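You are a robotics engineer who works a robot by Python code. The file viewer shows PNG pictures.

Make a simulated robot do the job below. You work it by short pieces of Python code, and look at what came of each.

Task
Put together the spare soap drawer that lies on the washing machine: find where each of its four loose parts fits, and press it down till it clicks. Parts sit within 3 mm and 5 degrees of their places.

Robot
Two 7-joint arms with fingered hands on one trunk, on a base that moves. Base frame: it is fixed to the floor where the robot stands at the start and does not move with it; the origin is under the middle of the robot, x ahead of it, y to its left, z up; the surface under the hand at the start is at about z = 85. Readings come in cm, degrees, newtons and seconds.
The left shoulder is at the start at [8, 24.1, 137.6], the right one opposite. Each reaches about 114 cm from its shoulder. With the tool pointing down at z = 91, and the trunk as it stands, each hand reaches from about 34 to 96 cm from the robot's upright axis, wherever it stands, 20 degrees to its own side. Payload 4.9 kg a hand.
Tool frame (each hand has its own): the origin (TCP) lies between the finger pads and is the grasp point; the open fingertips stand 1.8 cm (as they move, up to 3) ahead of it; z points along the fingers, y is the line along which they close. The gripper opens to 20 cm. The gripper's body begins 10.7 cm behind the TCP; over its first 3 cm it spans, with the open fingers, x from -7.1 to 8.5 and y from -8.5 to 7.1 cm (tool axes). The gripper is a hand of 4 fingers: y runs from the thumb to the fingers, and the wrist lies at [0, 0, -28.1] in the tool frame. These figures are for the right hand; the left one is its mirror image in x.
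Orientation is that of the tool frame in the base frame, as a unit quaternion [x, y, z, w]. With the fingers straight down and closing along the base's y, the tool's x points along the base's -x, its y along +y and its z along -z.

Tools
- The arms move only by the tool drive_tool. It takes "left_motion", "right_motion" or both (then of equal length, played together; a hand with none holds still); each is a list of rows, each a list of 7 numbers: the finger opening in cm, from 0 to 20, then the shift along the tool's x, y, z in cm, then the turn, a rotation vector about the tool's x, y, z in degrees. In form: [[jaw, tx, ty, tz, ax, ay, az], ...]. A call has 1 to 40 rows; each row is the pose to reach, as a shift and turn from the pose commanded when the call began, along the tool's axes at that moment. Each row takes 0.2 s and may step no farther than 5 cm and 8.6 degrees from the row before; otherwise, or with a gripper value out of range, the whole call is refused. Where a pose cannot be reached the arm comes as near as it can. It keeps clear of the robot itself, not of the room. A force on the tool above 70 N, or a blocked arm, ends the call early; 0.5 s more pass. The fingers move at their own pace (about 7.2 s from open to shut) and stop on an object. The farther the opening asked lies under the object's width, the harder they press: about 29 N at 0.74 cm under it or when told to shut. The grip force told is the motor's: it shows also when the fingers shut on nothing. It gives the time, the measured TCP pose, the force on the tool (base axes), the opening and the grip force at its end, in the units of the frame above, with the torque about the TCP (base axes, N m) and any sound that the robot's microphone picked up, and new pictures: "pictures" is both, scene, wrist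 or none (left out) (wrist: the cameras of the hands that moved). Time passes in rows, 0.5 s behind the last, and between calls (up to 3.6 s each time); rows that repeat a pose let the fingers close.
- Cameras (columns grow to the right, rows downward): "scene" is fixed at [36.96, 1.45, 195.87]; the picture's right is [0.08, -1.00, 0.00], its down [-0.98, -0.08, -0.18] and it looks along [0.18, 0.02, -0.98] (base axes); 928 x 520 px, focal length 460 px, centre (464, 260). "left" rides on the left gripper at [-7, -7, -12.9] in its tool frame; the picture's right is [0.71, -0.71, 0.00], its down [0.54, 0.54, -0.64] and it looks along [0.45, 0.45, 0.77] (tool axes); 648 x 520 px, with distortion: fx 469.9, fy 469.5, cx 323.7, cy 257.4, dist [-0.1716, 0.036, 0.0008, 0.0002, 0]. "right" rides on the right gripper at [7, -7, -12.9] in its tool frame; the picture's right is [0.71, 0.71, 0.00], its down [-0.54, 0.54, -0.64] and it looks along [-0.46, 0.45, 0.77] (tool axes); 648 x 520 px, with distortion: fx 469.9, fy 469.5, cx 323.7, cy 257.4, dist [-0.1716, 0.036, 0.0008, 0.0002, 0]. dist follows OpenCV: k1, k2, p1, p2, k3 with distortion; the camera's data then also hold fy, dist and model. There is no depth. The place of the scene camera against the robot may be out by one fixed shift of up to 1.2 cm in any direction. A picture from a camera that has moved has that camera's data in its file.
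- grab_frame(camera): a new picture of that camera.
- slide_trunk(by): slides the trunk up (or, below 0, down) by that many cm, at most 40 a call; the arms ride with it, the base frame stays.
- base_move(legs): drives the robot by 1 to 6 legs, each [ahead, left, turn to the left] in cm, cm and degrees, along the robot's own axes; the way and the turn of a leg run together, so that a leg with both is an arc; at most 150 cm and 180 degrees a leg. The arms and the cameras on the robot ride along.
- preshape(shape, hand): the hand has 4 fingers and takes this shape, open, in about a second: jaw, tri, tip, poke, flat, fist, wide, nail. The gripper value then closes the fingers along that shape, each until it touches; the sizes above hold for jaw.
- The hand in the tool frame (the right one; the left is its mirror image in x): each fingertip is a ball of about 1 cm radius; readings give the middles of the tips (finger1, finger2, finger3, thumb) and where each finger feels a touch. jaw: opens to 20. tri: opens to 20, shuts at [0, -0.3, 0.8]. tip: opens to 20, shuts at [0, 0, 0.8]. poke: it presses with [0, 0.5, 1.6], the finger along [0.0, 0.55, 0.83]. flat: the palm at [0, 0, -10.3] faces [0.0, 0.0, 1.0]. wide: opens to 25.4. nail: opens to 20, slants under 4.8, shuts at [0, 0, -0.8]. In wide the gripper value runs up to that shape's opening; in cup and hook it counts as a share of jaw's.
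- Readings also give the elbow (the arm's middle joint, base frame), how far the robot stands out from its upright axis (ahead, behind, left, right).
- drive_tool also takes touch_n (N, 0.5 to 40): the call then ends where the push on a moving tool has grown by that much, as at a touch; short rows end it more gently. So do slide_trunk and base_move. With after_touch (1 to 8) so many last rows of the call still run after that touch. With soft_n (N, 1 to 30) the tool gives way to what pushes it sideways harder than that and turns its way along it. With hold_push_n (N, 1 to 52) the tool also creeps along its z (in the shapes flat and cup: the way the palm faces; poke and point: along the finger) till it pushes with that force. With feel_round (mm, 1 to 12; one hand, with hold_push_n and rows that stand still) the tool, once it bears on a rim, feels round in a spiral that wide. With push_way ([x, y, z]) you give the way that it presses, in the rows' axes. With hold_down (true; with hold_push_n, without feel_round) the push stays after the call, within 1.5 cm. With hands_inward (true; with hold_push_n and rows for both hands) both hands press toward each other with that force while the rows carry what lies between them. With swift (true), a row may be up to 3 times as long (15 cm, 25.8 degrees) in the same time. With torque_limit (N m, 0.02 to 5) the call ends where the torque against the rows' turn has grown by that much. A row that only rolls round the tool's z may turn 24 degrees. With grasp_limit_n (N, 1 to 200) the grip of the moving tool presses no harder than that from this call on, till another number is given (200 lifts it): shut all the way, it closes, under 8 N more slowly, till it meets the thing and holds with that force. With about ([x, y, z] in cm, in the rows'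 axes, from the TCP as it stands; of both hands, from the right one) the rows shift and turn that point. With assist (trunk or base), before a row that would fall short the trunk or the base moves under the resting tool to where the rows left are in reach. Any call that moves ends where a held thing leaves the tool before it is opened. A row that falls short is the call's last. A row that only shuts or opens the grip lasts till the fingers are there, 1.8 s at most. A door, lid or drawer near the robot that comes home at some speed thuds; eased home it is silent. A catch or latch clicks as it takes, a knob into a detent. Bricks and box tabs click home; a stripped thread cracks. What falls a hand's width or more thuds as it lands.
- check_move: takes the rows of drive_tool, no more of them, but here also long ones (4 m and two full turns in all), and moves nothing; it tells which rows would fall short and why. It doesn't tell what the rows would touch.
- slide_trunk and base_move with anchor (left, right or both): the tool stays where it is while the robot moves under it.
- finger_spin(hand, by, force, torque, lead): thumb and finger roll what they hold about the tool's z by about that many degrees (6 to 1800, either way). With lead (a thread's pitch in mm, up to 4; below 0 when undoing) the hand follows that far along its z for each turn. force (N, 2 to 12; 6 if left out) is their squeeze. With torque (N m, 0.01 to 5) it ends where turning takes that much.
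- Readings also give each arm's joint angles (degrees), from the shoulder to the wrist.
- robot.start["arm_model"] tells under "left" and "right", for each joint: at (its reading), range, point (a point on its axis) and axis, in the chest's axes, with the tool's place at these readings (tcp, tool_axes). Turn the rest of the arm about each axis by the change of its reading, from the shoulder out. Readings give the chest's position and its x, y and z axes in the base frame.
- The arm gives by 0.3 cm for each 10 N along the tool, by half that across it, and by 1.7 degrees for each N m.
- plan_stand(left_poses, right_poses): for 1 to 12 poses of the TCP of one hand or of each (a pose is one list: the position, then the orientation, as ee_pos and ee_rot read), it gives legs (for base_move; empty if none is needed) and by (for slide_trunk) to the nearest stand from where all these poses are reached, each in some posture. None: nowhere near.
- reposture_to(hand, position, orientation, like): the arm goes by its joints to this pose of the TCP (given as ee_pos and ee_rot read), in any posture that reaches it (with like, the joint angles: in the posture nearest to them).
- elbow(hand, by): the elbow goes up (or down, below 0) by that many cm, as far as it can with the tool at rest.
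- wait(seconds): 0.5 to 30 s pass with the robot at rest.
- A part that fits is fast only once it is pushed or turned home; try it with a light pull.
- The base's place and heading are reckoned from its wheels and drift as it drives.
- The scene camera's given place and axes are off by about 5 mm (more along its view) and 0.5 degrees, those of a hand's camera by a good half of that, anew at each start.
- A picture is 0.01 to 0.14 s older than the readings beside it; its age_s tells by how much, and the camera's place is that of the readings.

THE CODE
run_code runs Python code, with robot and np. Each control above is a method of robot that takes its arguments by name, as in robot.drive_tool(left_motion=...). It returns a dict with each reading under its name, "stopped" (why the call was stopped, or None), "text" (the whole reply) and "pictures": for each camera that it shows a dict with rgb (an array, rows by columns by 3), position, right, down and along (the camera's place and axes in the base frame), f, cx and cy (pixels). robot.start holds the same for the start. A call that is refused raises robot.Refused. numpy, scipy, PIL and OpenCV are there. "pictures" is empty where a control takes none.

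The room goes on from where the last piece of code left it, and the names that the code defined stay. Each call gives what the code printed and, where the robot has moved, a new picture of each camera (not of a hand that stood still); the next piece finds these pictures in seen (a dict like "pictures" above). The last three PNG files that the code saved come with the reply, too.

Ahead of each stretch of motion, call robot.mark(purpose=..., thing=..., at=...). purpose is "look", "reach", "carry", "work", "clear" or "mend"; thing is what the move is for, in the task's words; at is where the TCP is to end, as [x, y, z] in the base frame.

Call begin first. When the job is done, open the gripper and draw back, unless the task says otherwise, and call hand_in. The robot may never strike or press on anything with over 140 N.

Request:
begin()

```text
The code runs in /workdir/runs/start0.
time_s: 0.0
left_ee_pos: [51.68, 50.24, 120.0]
left_ee_rot: [0.0, 1.0, 0.001, -0.001]
left_contact_force: [0.1, 1.1, 0.9]
left_wrist_torque: [0.02, 0.02, 0.02]
left_grip_width: 19.96
left_gripper_force: 0.0
left_shape: jaw
left_fingertips: [[-10.99, -0.03, 0.79], [-0.02, 11.02, 0.78], [11.0, -0.09, 0.84], [-0.02, -11.0, 0.74]]
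left_joint angles: [-24.2, 93.3, 78.0, 118.0, -98.5, -99.0, -4.8]
left_elbow: [50.58, 9.26, 141.26]
right_ee_pos: [57.14, -36.51, 112.13]
right_ee_rot: [0.0, 1.0, 0.0, 0.0]
right_contact_force: [-0.4, -0.8, 0.6]
right_wrist_torque: [0.01, 0.01, 0.01]
right_grip_width: 19.97
right_gripper_force: 0.0
right_shape: jaw
right_fingertips: [[10.89, -0.03, 0.77], [0.08, 10.86, 0.78], [-10.87, -0.03, 0.8], [-0.02, -10.93, 0.8]]
right_joint angles: [69.2, 78.9, -78.3, 120.1, 85.8, -105.5, -40.8]
right_elbow: [27.74, -64.1, 129.83]
trunk travel left (down, up): [-39.4, 44.6]
robot x, y, heading: [-0.16, 0.14, 0.4]
stands out: [69.2, 30.0, 62.3, 72.8]
chest position: [0.51, -0.21, 137.75]
chest axes: [[1.0, 0.0, -0.0044], [0.0, 1.0, 0.0013], [0.0044, -0.0013, 1.0]]
at 0 s; pictures: scene, right, left
```

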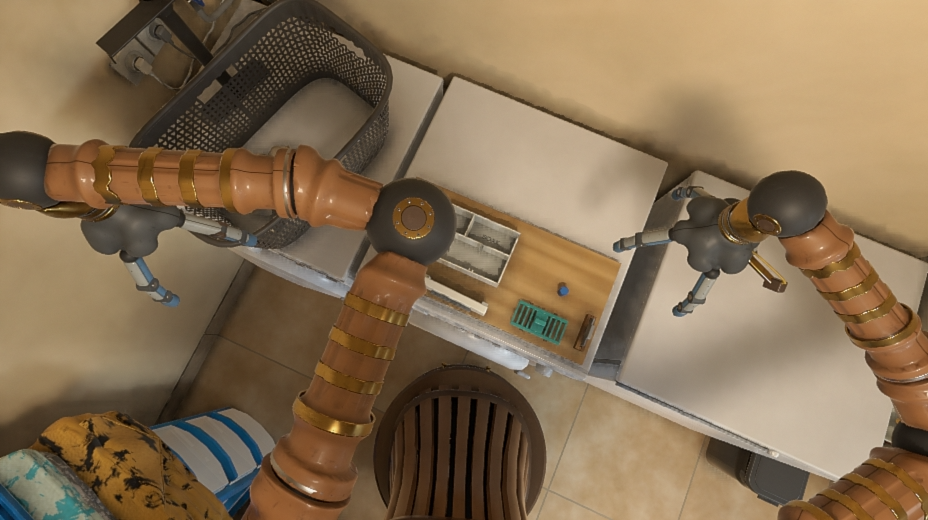

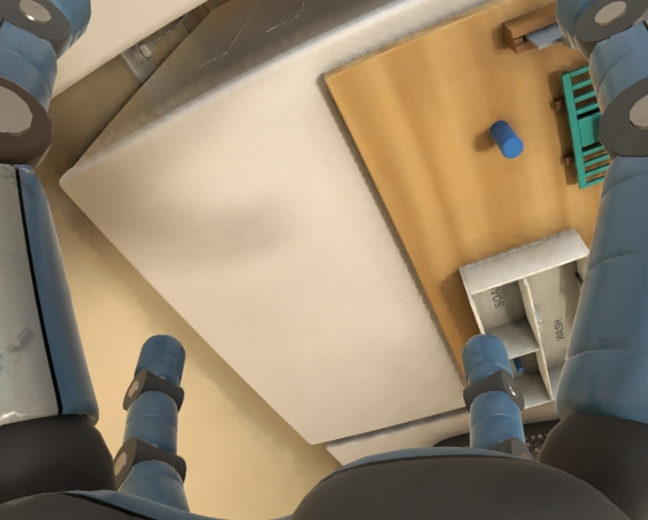

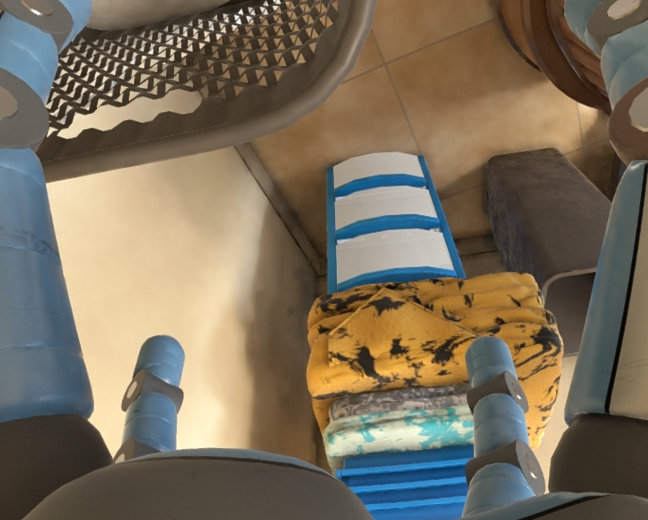

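```python
from PIL import Image
import cv2, json
st=robot.start
print(st.keys())
print(st['arm_model'])
P=st['pictures']
for k,v in P.items():
    print(k,{a:b for a,b in v.items() if a!='rgb'})
def crop(p,box,s,name):
    im=Image.fromarray(p['rgb']).crop(box); im=im.resize((im.width*s,im.height*s),Image.BICUBIC); im.save(name)
crop(P['scene'],(400,170,650,390),5,'a.png')
crop(P['right'],(420,0,648,440),3,'b.png')
```

```text
dict_keys(['stopped', 'text', 'time_s', 'left_ee_pos', 'left_ee_rot', 'left_contact_force', 'left_wrist_torque', 'left_grip_width', 'left_gripper_force', 'left_shape', 'left_fingertips', 'left_joint angles', 'left_elbow', 'right_ee_pos', 'right_ee_rot', 'right_contact_force', 'right_wrist_torque', 'right_grip_width', 'right_gripper_force', 'right_shape', 'right_fingertips', 'right_joint angles', 'right_elbow', 'trunk travel left (down, up)', 'robot x, y, heading', 'stands out', 'chest position', 'chest axes', 'pictures', 'arm_model'])
{'left': {'at': [-24.21, 93.32, 77.96, 118.04, -98.49, -99.04, -4.84], 'range': [[-107.0, 107.0], [-66.0, 124.0], [-147.0, 147.0], [2.0, 147.0], [-164.0, 164.0], [-115.0, 115.0], [-172.0, 172.0]], 'point': [[7.35, 24.29, 11.05], [7.4, 24.27, 0.02], [19.61, 18.78, 0.85], [49.71, 9.68, 3.67], [52.68, 22.94, 6.35], [50.31, 50.57, 10.7], [50.36, 50.55, 3.7]], 'axis': [[-0.0044, 0.0013, 1.0], [-0.4101, -0.912, -0.0006], [-0.9102, 0.4093, -0.0625], [-0.1415, -0.1657, 0.976], [0.0845, -0.9843, -0.1549], [0.9964, 0.0843, 0.0076], [-0.0078, 0.0017, 1.0]], 'slides': [False, False, False, False, False, False, False], 'tcp': [50.53, 50.52, -17.37], 'tool_axes': [[-1.0, 0.0, -0.0078], [0.0, 1.0, -0.0017], [0.0078, -0.0017, -1.0]]}, 'right': {'at': [69.17, 78.9, -78.3, 120.08, 85.85, -105.48, -40.81], 'range': [[-107.0, 107.0], [-66.0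, 124.0], [-147.0, 147.0], [2.0, 147.0], [-164.0, 164.0], [-115.0, 115.0], [-172.0, 172.0]], 'point': [[7.35, -23.9, 11.11], [7.4, -23.91, 0.08], [12.09, -36.22, -2.47], [26.88, -63.65, -7.57], [38.36, -56.65, -4.26], [55.98, -36.16, 3.34], [56.04, -36.17, -3.66]], 'axis': [[0.0044, -0.0013, -1.0], [-0.9346, -0.3557, -0.0036], [0.3499, -0.9174, -0.1898], [-0.1267, -0.2471, 0.9607], [0.6279, 0.7298, 0.2705], [0.7567, -0.6537, 0.007], [0.0078, -0.0017, -1.0]], 'slides': [False, False, False, False, False, False, False], 'tcp': [56.2, -36.21, -24.73], 'tool_axes': [[-1.0, 0.0002, -0.0078], [0.0002, 1.0, -0.0017], [0.0078, -0.0017, -1.0]]}}
scene {'position': array([ 36.96,   1.45, 195.87]), 'right': array([ 0.0823, -0.9966,  0.    ]), 'down': array([-0.9797, -0.0809, -0.1834]), 'along': array([ 0.1828,  0.0151, -0.983 ]), 'f': 460.5, 'cx': 464.0, 'cy': 260.0, 'age_s': 0.038}
right {'position': array([ 50.4 , -43.53, 125.16]), 'right': array([-0.7072,  0.707 ,  0.0025]), 'down': array([0.5427, 0.5406, 0.6428]), 'along': array([ 0.4532,  0.4559, -0.766 ]), 'f': 469.9, 'cx': 323.7, 'cy': 257.4, 'fy': 469.5, 'dist': array([-0.1716,  0.036 ,  0.0008,  0.0002,  0.    ]), 'model': 'radial', 'age_s': 0.053}
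left {'position': array([ 58.54,  43.28, 132.66]), 'right': array([-7.075e-01, -7.067e-01,  5.000e-04]), 'down': array([-0.5404,  0.5416,  0.644 ]), 'along': array([-0.4554,  0.4554, -0.765 ]), 'f': 469.9, 'cx': 323.7, 'cy': 257.4, 'fy': 469.5, 'dist': array([-0.1716,  0.036 ,  0.0008,  0.0002,  0.    ]), 'model': 'radial', 'age_s': 0.044}
at 0 s; pictures: a.png, b.png
```

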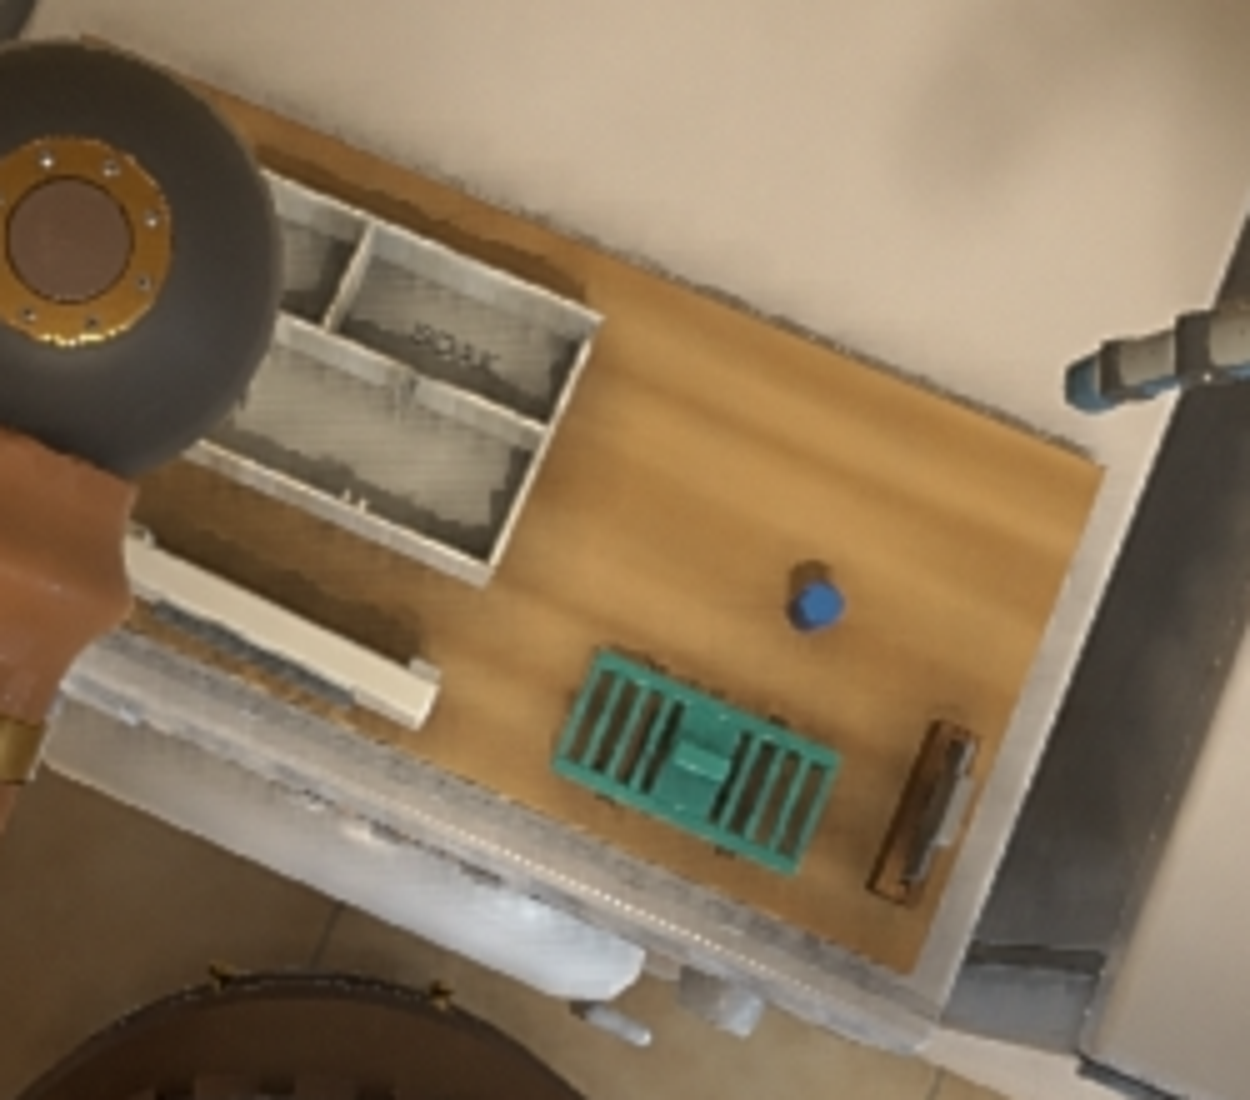

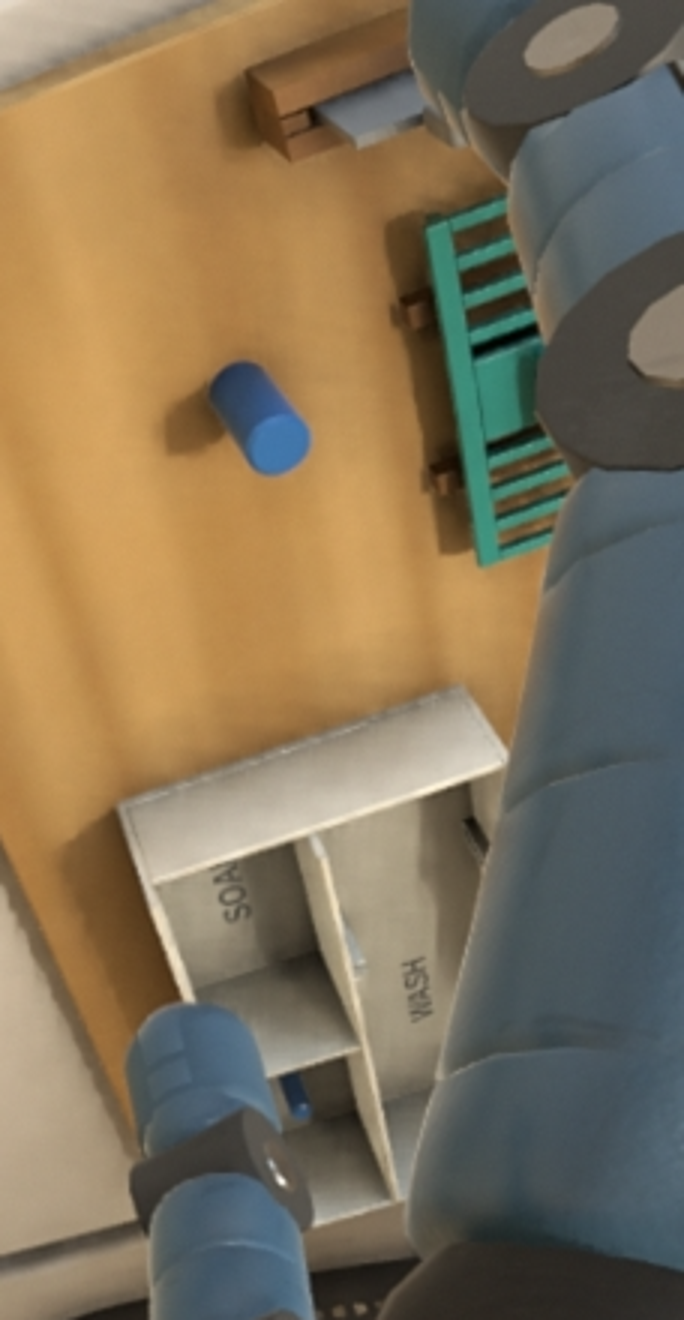

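```python
from scipy.spatial.transform import Rotation as Rot
np.set_printoptions(precision=2,suppress=True)
def ray(p,u,v):
    if 'dist' in p:
        K=np.array([[p['f'],0,p['cx']],[0,p['fy'],p['cy']],[0,0,1]])
        x,y=cv2.undistortPointsIter(np.array([[[u,v]]],float),K,np.array(p['dist']),None,None,(3,100,1e-9))[0,0]
    else:
        x,y=(u-p['cx'])/p['f'],(v-p['cy'])/p['f']
    d=x*np.array(p['right'])+y*np.array(p['down'])+np.array(p['along'])
    return np.array(p['position'],float),d/np.linalg.norm(d)
def onz(p,u,v,z):
    o,d=ray(p,u,v); return o+d*(z-o[2])/d[2]
def proj(p,X):
    X=np.atleast_2d(np.array(X,float))-p['position']
    z=X@p['along']; x=X@p['right']/z; y=X@p['down']/z
    if 'dist' in p:
        k1,k2,p1,p2,k3=p['dist']; r2=x*x+y*y; f=1+k1*r2+k2*r2*r2+k3*r2**3
        xd=x*f+2*p1*x*y+p2*(r2+2*x*x); yd=y*f+p1*(r2+2*y*y)+2*p2*x*y
        return np.c_[p['cx']+p['f']*xd,p['cy']+p['fy']*yd]
    return np.c_[p['cx']+p['f']*x,p['cy']+p['f']*y]
def tri(*obs):
    A=np.zeros((3,3));b=np.zeros(3);rs=[]
    for p,u,v in obs:
        o,d=ray(p,u,v);M=np.eye(3)-np.outer(d,d);A+=M;b+=M@o;rs.append((o,M))
    X=np.linalg.solve(A,b)
    return X,[round(float(np.linalg.norm(M@(X-o))),2) for o,M in rs]
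S0=P['scene'];R0=P['right']
sa=lambda x,y:(S0,400+(x+.5)/5-.5,170+(y+.5)/5-.5)
rb=lambda x,y:(R0,420+(x+.5)/3-.5,(y+.5)/3-.5)
print('cap top',tri(sa(820,603),rb(278,444)))
print('drawer far right top',tri(sa(603,318),rb(152,884)))
print('drawer near right top',tri(sa(487,580),rb(507,763)))
print('board corner',tri(sa(1105,465),(R0,324,76)))
print('grid c',tri(sa(603,648),rb(482,567)),tri(sa(840,752),rb(428,222)))
print('mid/cross',tri(sa(330,332),rb(360,1048)))
for n,xy in dict(front_r=(432,705),front_l=(130,560),div1=(970,745),div2=(918,880),board_near=(910,975)).items():
    print(n,[onz(*sa(*xy),z) for z in (86,92)])
```

```text
cap top (array([ 51.38, -20.31,  90.63]), [0.0, 0.0])
drawer far right top (array([63.48, -9.44, 91.58]), [0.27, 0.27])
drawer near right top (array([51.34, -4.95, 91.14]), [0.22, 0.22])
board corner (array([ 59.5 , -34.46,  86.83]), [0.2, 0.2])
grid c (array([ 48.69, -10.71,  88.84]), [0.0, 0.0]) (array([ 44.71, -21.93,  88.79]), [0.09, 0.09])
mid/cross (array([61.88,  3.13, 92.5 ]), [0.06, 0.06])
front_r [array([45.62, -3.08, 86.  ]), array([45.15, -2.84, 92.  ])]
front_l [array([51.36, 11.91, 86.  ]), array([50.58, 11.34, 92.  ])]
div1 [array([ 45.84, -28.65,  86.  ]), array([ 45.35, -27.  ,  92.  ])]
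div2 [array([ 39.34, -26.41,  86.  ]), array([ 39.21, -24.89,  92.  ])]
board_near [array([ 34.95, -26.19,  86.  ]), array([ 35.06, -24.68,  92.  ])]
at 0 s; pictures: none, as the robot has not moved
```

```python
L0=P['left']
print('wall/floor',onz(S0,243,265,0),onz(S0,160,418,0))
print('wall/floor L',onz(L0,250,150,0),onz(L0,325,265,0))
print('towel corner',tri((S0,120,412),(L0,530,275)),tri((S0,55,420),(L0,312,305)))
print('rack end',tri((S0,235,408),(L0,420,155)))
def pose(r,h='right'): return np.array(r[h+'_ee_pos'],float),Rot.from_quat(r[h+'_ee_rot'])
p0,r0=pose(st,'left')
sh=np.array([8,24.1,0])
rows=[]
N=9
for i in range(1,N+1):
    s=i/N; s=s*s*(3-2*s)
    Rz=Rot.from_euler('z',27*s,degrees=True)
    p=Rz.apply(p0-sh)+sh
    rows.append([20,*r0.inv().apply(p-p0),*(r0.inv()*Rz*r0).as_rotvec(degrees=True)])
print(p)
print(robot.check_move(left_motion=rows)['text'])
crop(S0,(0,0,464,520),2,'a.png')
```

```text
wall/floor [63.34 99.39  0.  ] [ -1.93 122.29   0.  ]
wall/floor L [ 26.99 107.42   0.  ] [-23.4  124.54   0.  ]
towel corner (array([ 23.75,  54.9 , 107.61]), [7.63, 7.63]) (array([10.89, 98.2 , 70.11]), [6.22, 6.22])
rack end (array([16.42, 61.71, 58.77]), [3.75, 3.75])
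[ 35.05  67.22 120.  ]
every row is in reach
left fingertips at the last pose, as now bent (base frame): [[44.6, 72.3, 119.0], [29.8, 77.1, 119.0], [25.0, 62.3, 119.1], [39.8, 57.5, 119.1]]
at 0 s; pictures: scene, a.png
```

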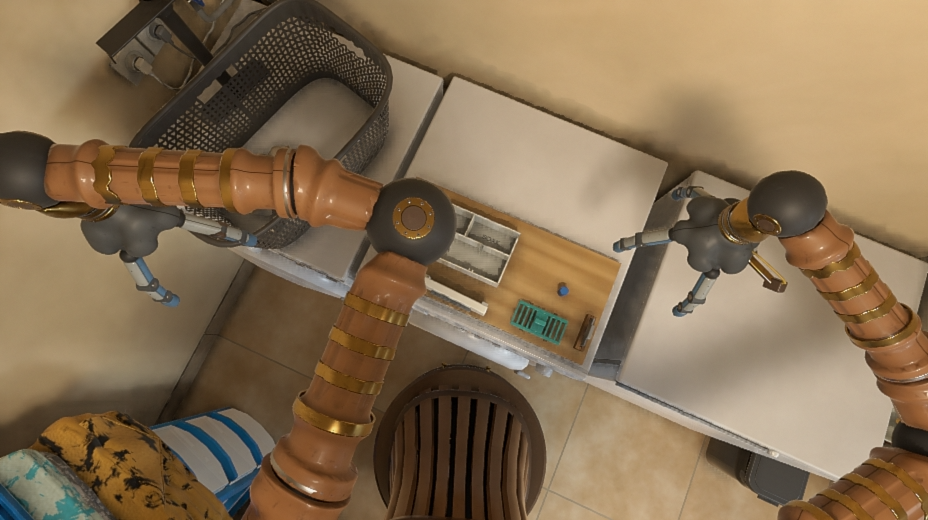

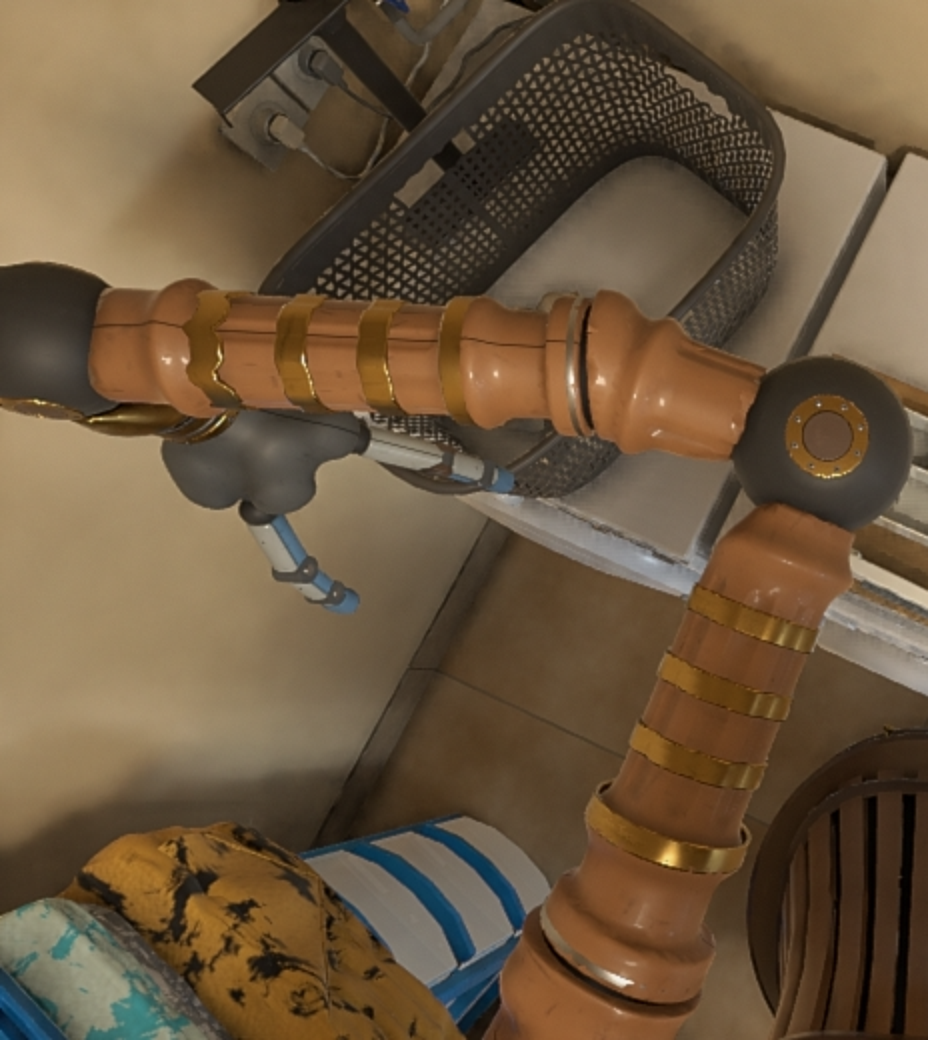

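```python
rows=[]
N=9
for i in range(1,N+1):
    s=i/N; s=s*s*(3-2*s)
    Rz=Rot.from_euler('z',25*s,degrees=True)
    p=Rz.apply(p0-sh)+sh+[0,0,2*s]
    rows.append([20,*r0.inv().apply(p-p0),*(r0.inv()*Rz*r0).as_rotvec(degrees=True)])
robot.mark(purpose='look',thing='soap drawer',at=list(p))
r=robot.drive_tool(left_motion=rows)
print(r['text'])
def grab(c):
    g=robot.grab_frame(camera=c); return g['pictures'][c]
def avg(c,n=6):
    ps=[grab(c) for _ in range(n)]
    q=dict(ps[-1]); q['rgb']=np.clip(np.mean([a['rgb'] for a in ps],0)+.5,0,255).astype(np.uint8); return q
S1=avg('scene')
crop(S1,(380,160,630,380),5,'a.png')
```

```text
time_s: 3.0
left_ee_pos: [36.29, 66.37, 121.94]
left_ee_rot: [-0.217, 0.976, 0.001, 0.001]
left_contact_force: [-0.4, -0.5, -0.2]
left_wrist_torque: [-0.02, 0.01, 0.02]
left_grip_width: 19.97
left_gripper_force: 0.0
left_shape: jaw
left_fingertips: [[-10.99, -0.03, 0.79], [-0.02, 11.02, 0.78], [11.0, -0.09, 0.84], [-0.02, -11.0, 0.74]]
left_joint angles: [1.0, 96.4, 77.5, 117.0, -101.2, -98.3, -4.5]
left_elbow: [52.49, 28.85, 143.6]
right_ee_pos: [57.15, -36.47, 112.14]
right_ee_rot: [0.0, 1.0, 0.0, 0.0]
right_contact_force: [0.5, -0.4, 0.0]
right_wrist_torque: [0.02, 0.0, 0.02]
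right_grip_width: 19.97
right_gripper_force: 0.2
right_shape: jaw
right_fingertips: [[10.89, -0.03, 0.77], [0.08, 10.86, 0.78], [-10.87, -0.03, 0.8], [-0.02, -10.93, 0.8]]
right_joint angles: [69.2, 78.9, -78.3, 119.9, 85.9, -105.5, -41.0]
right_elbow: [27.74, -64.1, 129.83]
left joints allow a turn about the tool's z of: [170.0, -170.0]
trunk travel left (down, up): [-39.4, 44.6]
robot x, y, heading: [-0.16, 0.14, 0.4]
stands out: [69.2, 30.0, 77.7, 72.7]
chest position: [0.66, -0.15, 137.63]
chest axes: [[1.0, 0.0, -0.0041], [0.0, 1.0, 0.0004], [0.0041, -0.0004, 1.0]]
at 3 s; pictures: scene, left, a.png
```

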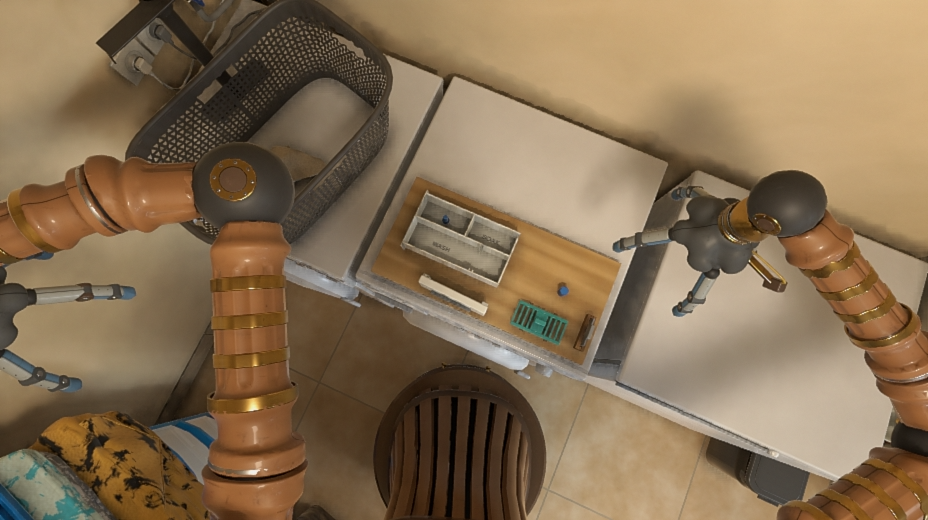

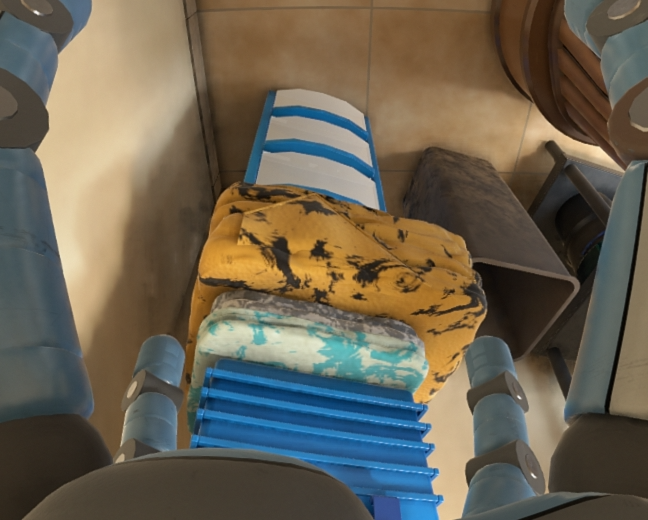

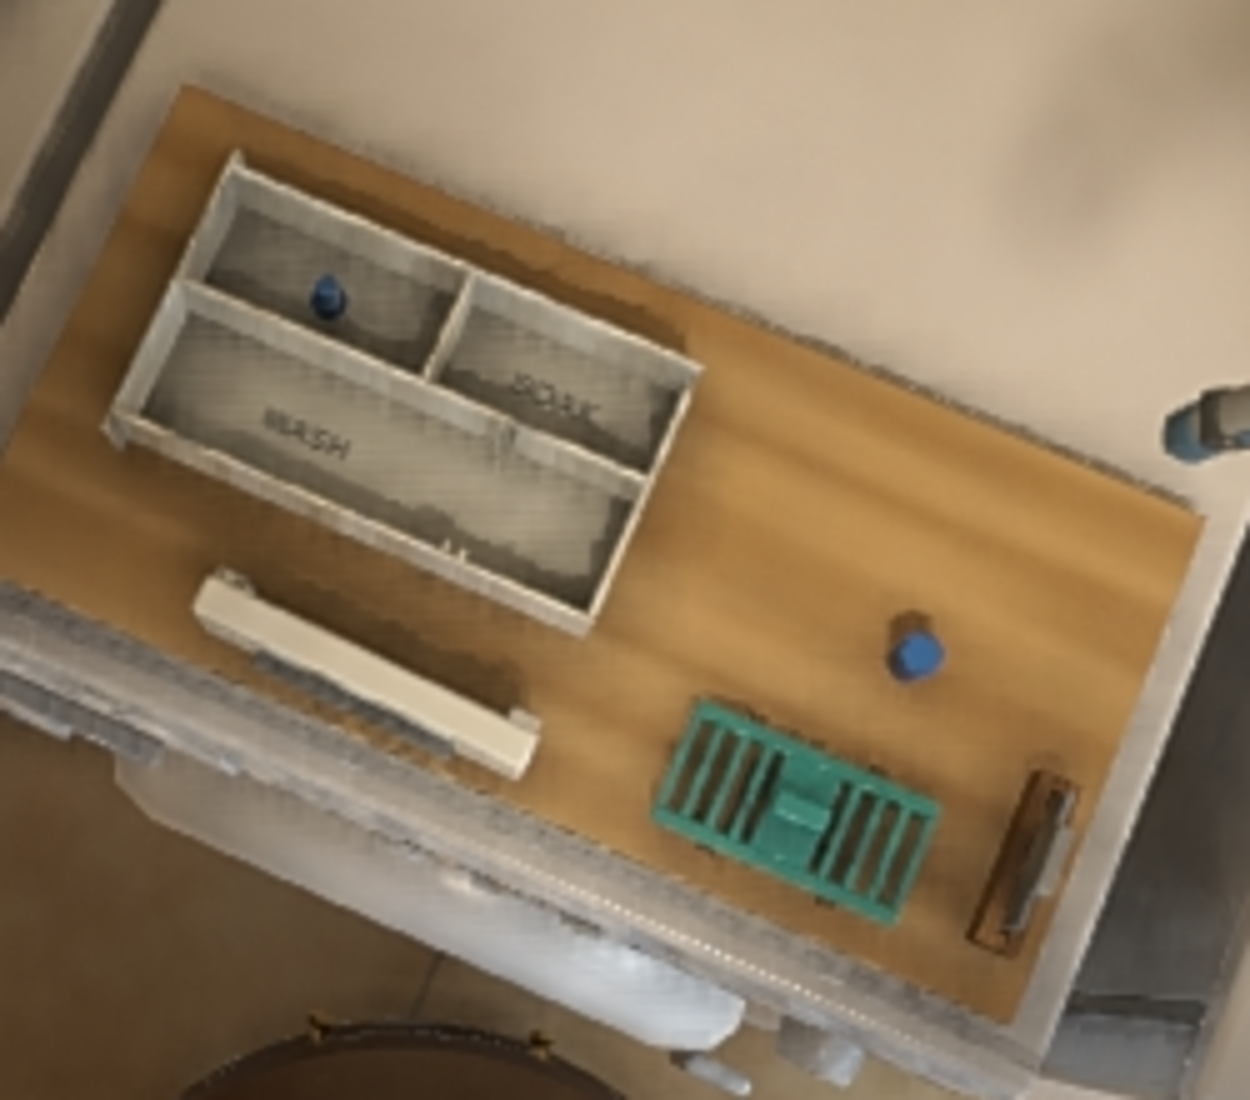

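```python
sb=lambda x,y:(S1,380+(x+.5)/5-.5,160+(y+.5)/5-.5)
pts=dict(FL=(238,166),FM=(472,272),FR=(700,371),ML=(180,281),MM=(428,380),MR=(644,482),NL=(118,413),NR=(590,616),slotF=(505,425),slotN=(452,553))
D={k:onz(*sb(*v),91.5) for k,v in pts.items()}
for k in D: print(k,D[k])
for a,b in [('FR','FL'),('NR','NL'),('FM','FL'),('FR','FM'),('MR','FR'),('NR','MR'),('NL','FL')]:
    d=D[b]-D[a]; print(a,b,round(np.linalg.norm(d),2),round(np.degrees(np.arctan2(d[1],d[0])),1))
print('post',onz(*sb(327,298),90))
G=[onz(*sb(*v),88.8) for v in [(702,698),(942,803),(893,922),(652,815)]]
print(G,[np.linalg.norm(G[i]-G[i-1]) for i in range(4)])
F=[onz(*sb(*v),93) for v in [(210,576),(537,738),(518,778),(193,606)]]
print(F,[np.linalg.norm(F[i]-F[i-1]) for i in range(4)])
crop(S1,(395,180,525,325),8,'a.png')
crop(S1,(500,275,610,360),10,'b.png')
```

```text
FL [71.8  13.08 91.5 ]
FM [67.52  1.62 91.5 ]
FR [63.63 -9.35 91.5 ]
ML [65.95 15.25 91.5 ]
MM [62.15  3.25 91.5 ]
MR [58.15 -7.09 91.5 ]
NL [59.4  17.47 91.5 ]
NR [51.72 -5.03 91.5 ]
slotF [60.31 -0.49 91.5 ]
slotN [54.11  1.48 91.5 ]
FR FL 23.87 70.0
NR NL 23.78 71.2
FM FL 12.24 69.5
FR FM 11.64 70.5
MR FR 5.92 -22.4
NR MR 6.75 -17.7
NL FL 13.16 -19.5
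post [66.11  8.39 90.  ]
[array([ 48.69, -10.66,  88.8 ]), array([ 44.76, -22.  ,  88.8 ]), array([ 39.16, -19.99,  88.8 ]), array([43.1 , -8.69, 88.8 ])] [np.float64(5.925196646744329), np.float64(12.000782028571992), np.float64(5.941912714399483), np.float64(11.96619648645777)]
[array([51.91, 12.3 , 93.  ]), array([45.84, -2.96, 93.  ]), array([44.  , -2.25, 93.  ]), array([50.49, 12.92, 93.  ])] [np.float64(1.5561380246956393), np.float64(16.421183215697155), np.float64(1.9727498627620723), np.float64(16.502351241806448)]
at 3 s; pictures: a.png, b.png
```

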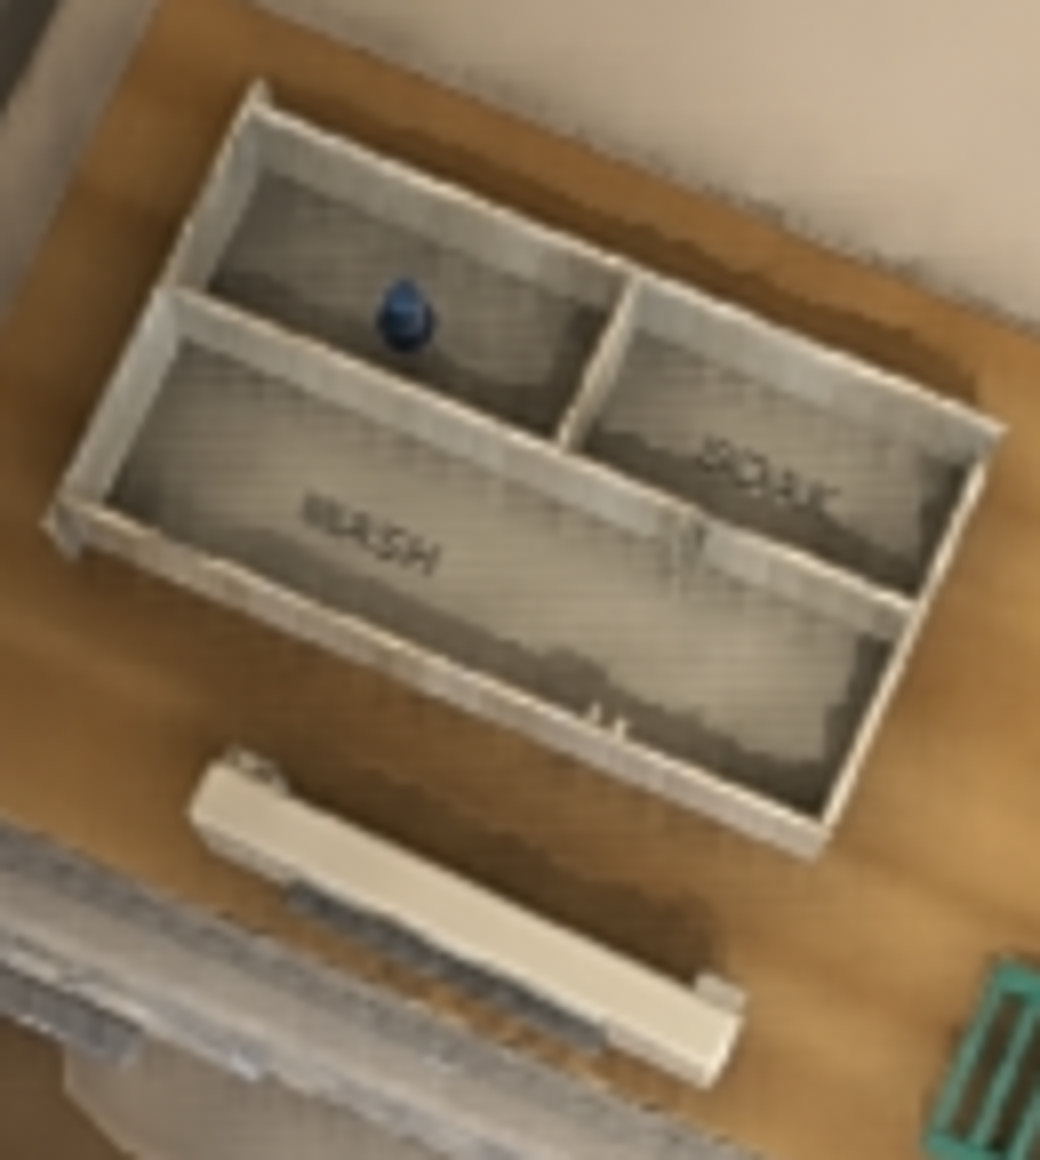

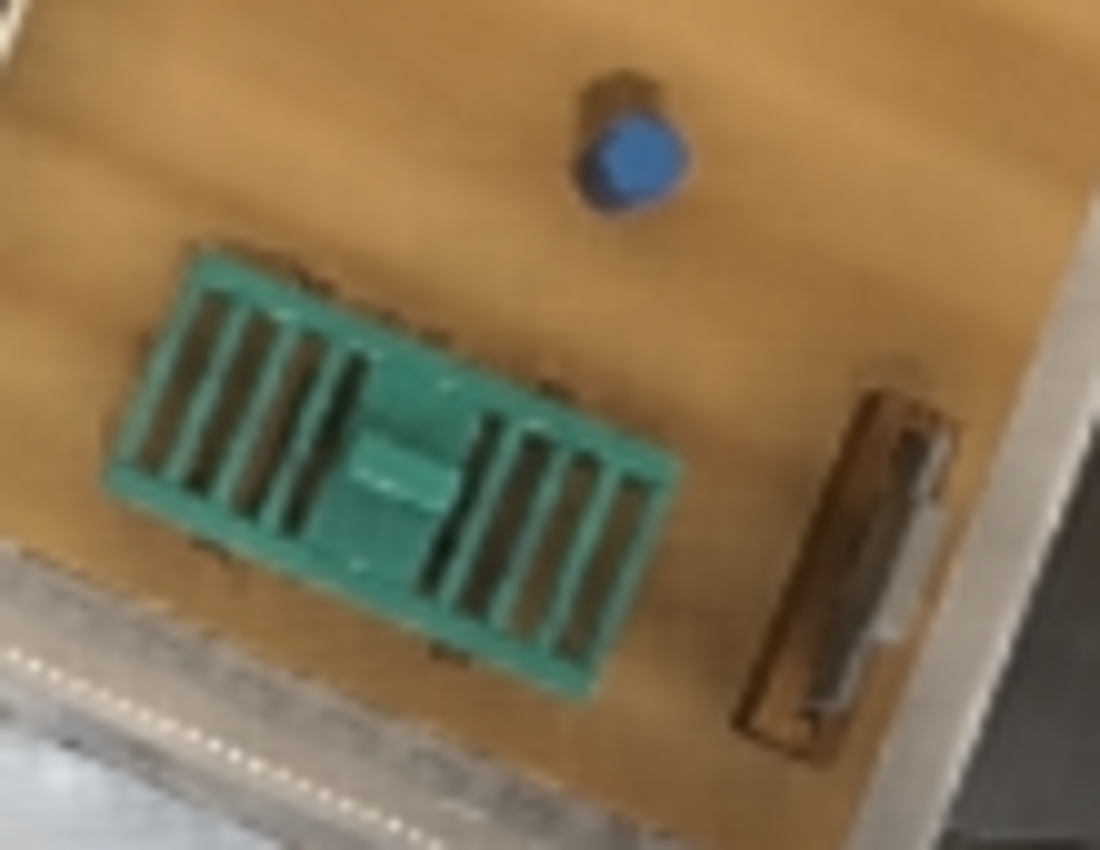

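```python
DOWN=Rot.from_quat([0,1,0,0])
def ori(yaw): return Rot.from_euler('z',yaw,degrees=True)*DOWN
def yaw_of(R):
    y=R.apply([0,1,0]); return np.degrees(np.arctan2(-y[0],y[1]))
last=r
VIEWS={}
def show(r):
    p,R=pose(r)
    print('t',r['time_s'],'stop',r['stopped'],'\npos',p,'yaw',round(yaw_of(R),2),'zax',np.round(R.apply([0,0,1]),4).tolist(),'F',r['right_contact_force'],'T',r['right_wrist_torque'],'w',r['right_grip_width'],'gf',r['right_gripper_force'])
    print('tips',r['right_fingertips'],'q',r['right_joint angles'],'elb',r['right_elbow'])
    for l in r['text'].split('\n'):
        if not l.startswith(('left','time_s','right_ee','right_contact_force:','right_wrist','right_grip','right_shape','right_fingertips','right_joint','right_elbow','trunk travel','robot x','stands out','chest')): print('  |',l)
def path_rows(way,jaw,speed=3.0,turn=6.0,nmin=3,start=None,hold=0):
    """way: list of (pos,Rot); smooth path with rounded corners, eased ends; speed in cm per row"""
    p0,R0=start if start is not None else pose(last)
    Ps=[p0]+[np.array(w[0],float) for w in way]; Rs=[R0]+[w[1] for w in way]
    V=[np.r_[R0.inv().apply(p-p0),(R0.inv()*R).as_rotvec(degrees=True)] for p,R in zip(Ps,Rs)]
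    V=np.array(V)
    seg=[max(np.linalg.norm(b[:3]-a[:3])/speed,np.linalg.norm(b[3:]-a[3:])/turn,1e-6) for a,b in zip(V[:-1],V[1:])]
    T=np.r_[0,np.cumsum(seg)]
    n=max(nmin,int(np.ceil(T[-1]*1.3)))
    from scipy.interpolate import PchipInterpolator
    f=PchipInterpolator(T,V)
    s=np.arange(1,n+1)/n; s=0.4*s+0.6*s*s*(3-2*s)
    rows=[[float(jaw),*map(float,f(x*T[-1]))] for x in s]
    return rows+[rows[-1]]*hold
def go(way,jaw,speed=3.0,turn=6.0,nmin=3,hold=0,quiet=False,**kw):
    global last
    rows=path_rows(way,jaw,speed,turn,nmin,hold=hold)
    last=robot.drive_tool(right_motion=rows,**kw)
    if not quiet: show(last)
    return last
def view(name,n=6):
    v=avg('right',n); v['tcp']=pose(last); v['tips']=last['right_fingertips']; VIEWS[name]=v; return v
VIEWS['start']=avg('right'); VIEWS['start']['tcp']=pose(last)
YAW=-19.5
robot.mark(purpose='reach',thing='blue cap of the soap drawer',at=[51.4,-20.3,90.5])
last=robot.preshape(shape='tip',hand='right'); show(last)
go([([52.0,-21.5,101],ori(YAW))],6,speed=2.0)
v=view('cap1'); crop(v,(0,0,648,520),2,'a.png')
```

```text
t 4.0 stop None 
pos [ 57.15 -36.47 112.14] yaw -0.0 zax [0.0, 0.0, -1.0] F [0.7, -1.2, 0.3] T [0.03, -0.01, 0.01] w 19.97 gf 0.0
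tips [[14.46, -0.04, -1.21], [0.08, 10.86, 0.78], [-14.49, 0.05, -1.17], [-0.02, -10.93, 0.8]] q [69.2, 78.9, -78.3, 119.9, 85.9, -105.5, -41.0] elb [27.74, -64.1, 129.83]
t 7.6 stop None 
pos [ 52.02 -21.33 101.2 ] yaw -19.57 zax [-0.001, 0.0062, -1.0] F [-0.5, -0.5, 0.4] T [0.02, 0.02, 0.0] w 6.11 gf 0.1
tips [[14.55, 0.0, -1.28], [0.01, 3.99, 0.82], [-14.64, 0.01, -1.28], [0.07, -3.88, 0.85]] q [58.7, 76.1, -94.4, 129.4, 76.4, -95.2, 0.1] elb [34.12, -59.13, 126.46]
  | right joints allow a turn about the tool's z of: [180.0, -170.0]
at 8 s; pictures: scene, right, a.png
```

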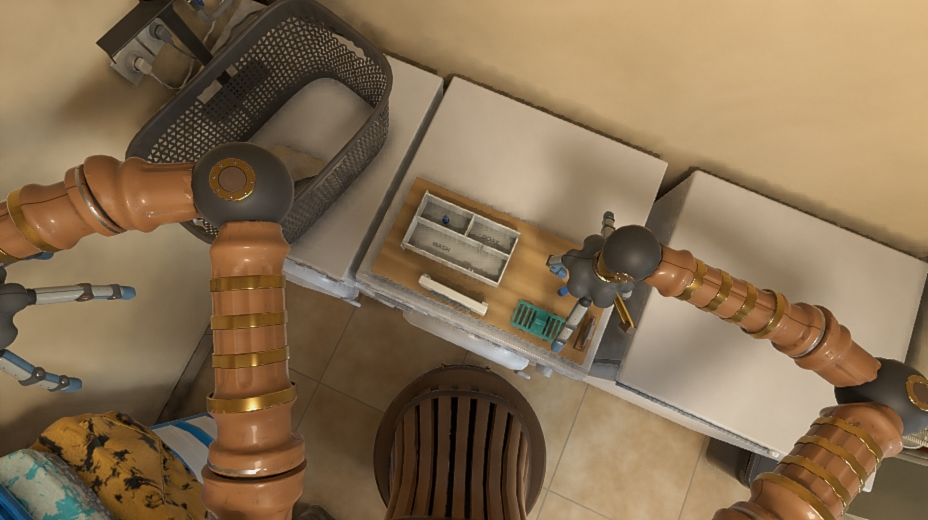

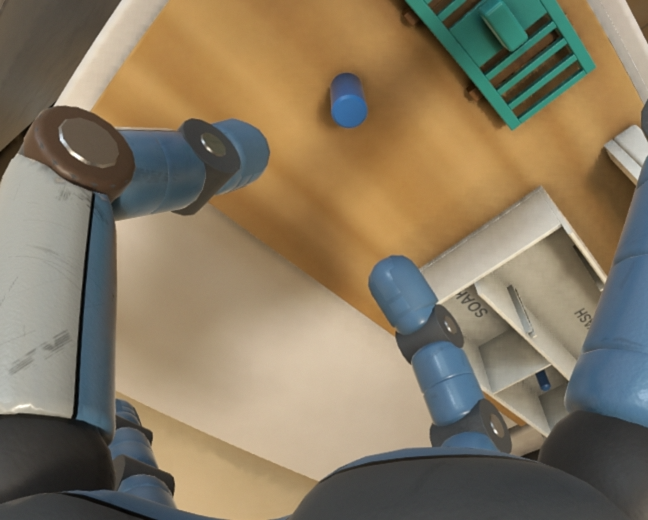

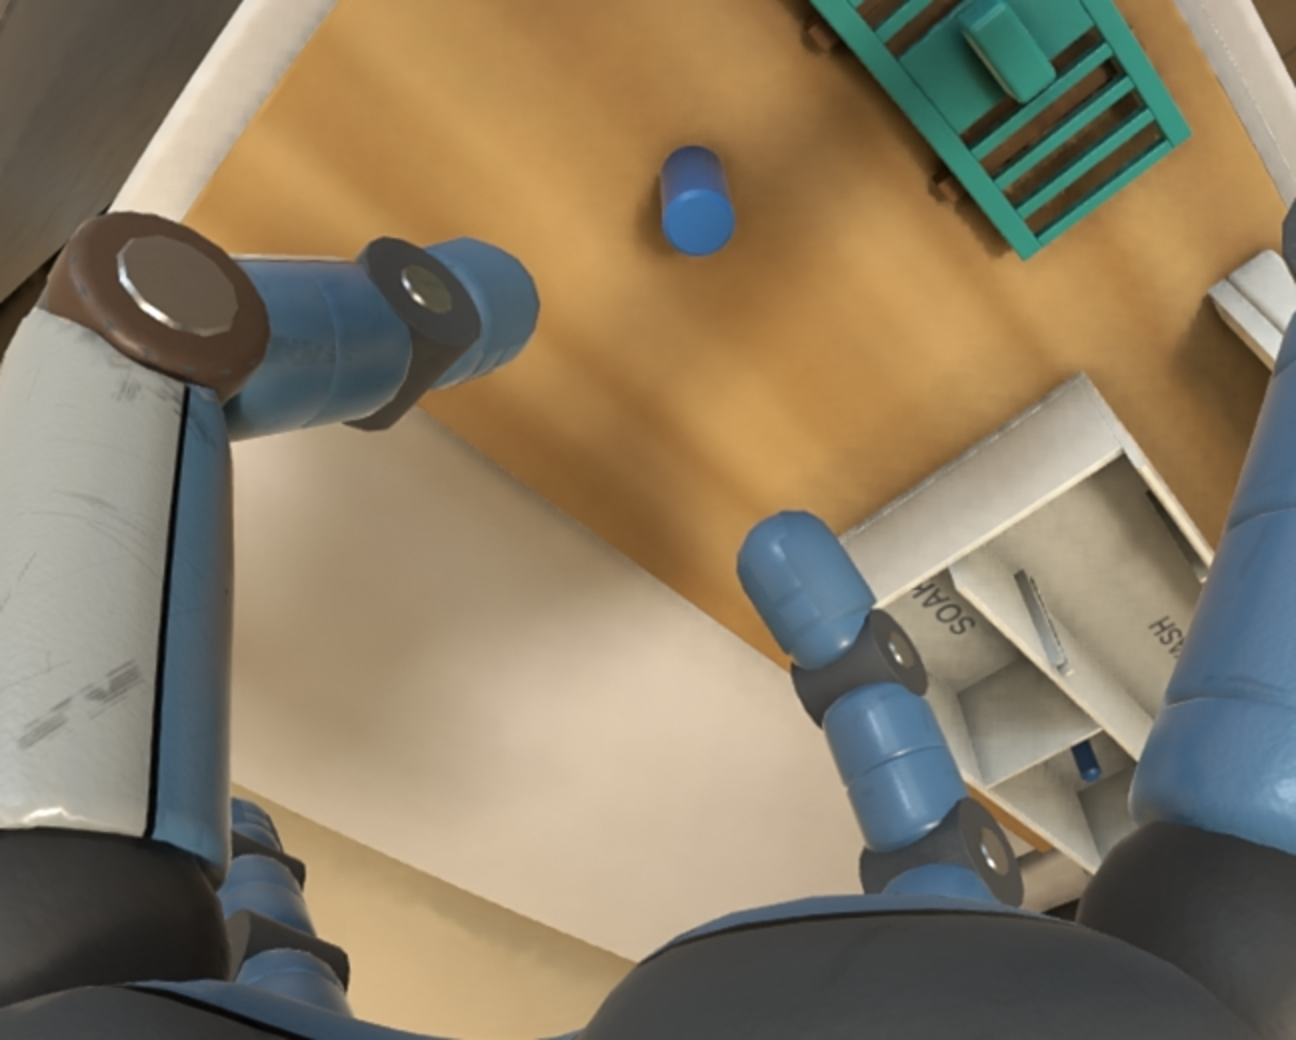

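```python
from PIL import ImageDraw
def zoom(p,box,s,name,pts=None,lines=None,grid=20,gain=None):
    x0,y0,x1,y1=box
    a=p['rgb'][y0:y1,x0:x1]
    if gain:
        lo,hi=np.percentile(a,[0.5,99.8]); a=np.clip((a.astype(float)-lo)/(hi-lo)*255,0,255).astype(np.uint8)
    im=Image.fromarray(a).resize(((x1-x0)*s,(y1-y0)*s),Image.BICUBIC)
    d=ImageDraw.Draw(im)
    T=lambda q:((q[0]-x0+.5)*s-.5,(q[1]-y0+.5)*s-.5)
    if grid:
        for x in range((x0//grid+1)*grid,x1,grid):
            X=T((x,0))[0]; d.line([(X,0),(X,8)],fill='yellow'); d.text((X+2,8),str(x),fill='yellow')
        for y in range((y0//grid+1)*grid,y1,grid):
            Y=T((0,y))[1]; d.line([(0,Y),(8,Y)],fill='yellow'); d.text((10,Y-5),str(y),fill='yellow')
    if pts is not None:
        for q in pts:
            X,Y=T(q); d.line([(X-5,Y),(X+5,Y)],fill='red'); d.line([(X,Y-5),(X,Y+5)],fill='red')
    if lines is not None:
        for L in lines: d.line([T(q) for q in L],fill='red')
    im.save(name)
    return lambda X,Y:(x0+(X+.5)/s-.5,y0+(Y+.5)/s-.5)
def sphere_outline(p,C,r):
    d=C-p['position'];L=np.linalg.norm(d);d/=L
    a=np.cross(d,[0,0.3,1]);a/=np.linalg.norm(a);b=np.cross(d,a)
    t=np.linspace(0,2*np.pi,50)[:,None]
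    return proj(p,C-d*r*r/L+r*np.sqrt(1-r*r/L/L)*(np.cos(t)*a+np.sin(t)*b))
def circ(c,r,n=50):
    t=np.linspace(0,2*np.pi,n); return np.array(c)+r*np.c_[np.cos(t),np.sin(t),0*t]
for n in VIEWS:
    v=VIEWS[n];p,R=v['tcp']
    print(n,R.inv().apply(v['position']-p),[np.round(R.inv().apply(v[k]),4).tolist() for k in ('right','down','along')])
v=VIEWS['cap1'];p,R=v['tcp'];V0=VIEWS['start']
h=lambda x,y:(v,(x+.5)/2-.5,(y+.5)/2-.5)
print('cap',tri(rb(278,444),h(698,222)))
print('NR top',tri(rb(507,763),h(1132,440)),'NR bot',tri(rb(462,686),h(1086,372)))
print('grid',tri(rb(482,567),h(1026,260)))
print('post',tri(rb(303,1113),h(1092,775)))
zoom(v,(160,40,480,360),4,'a.png',lines=[sphere_outline(v,p+R.apply(t),1.0) for t in v['tips']])
p,R=V0['tcp']
zoom(V0,(0,0,648,520),2,'b.png',lines=[sphere_outline(V0,p+R.apply(t),1.0) for t in V0['tips']])
```

```text
start [  6.73  -7.02 -13.04] [[0.7072, 0.707, -0.0035], [-0.5433, 0.5404, -0.6425], [-0.4524, 0.4562, 0.7663]]
cap1 [  6.87  -6.94 -13.01] [[0.7084, 0.7059, 0.0009], [-0.5413, 0.544, -0.6412], [-0.4531, 0.4538, 0.7673]]
cap (array([ 51.4 , -20.14,  90.41]), [0.03, 0.03])
NR top (array([51.58, -4.04, 90.37]), [0.01, 0.01]) NR bot (array([51.44, -4.35, 86.5 ]), [0.04, 0.04])
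grid (array([ 48.68, -10.18,  88.3 ]), [0.04, 0.04])
post (array([66.61,  8.5 , 90.34]), [0.03, 0.03])
Traceback (most recent call last):
  File "code7", line 41, in <module>
    zoom(V0,(0,0,648,520),2,'b.png',lines=[sphere_outline(V0,p+R.apply(t),1.0) for t in V0['tips']])
                                                                                        ~~^^^^^^^^
KeyError: 'tips'
at 8 s; pictures: a.png
```

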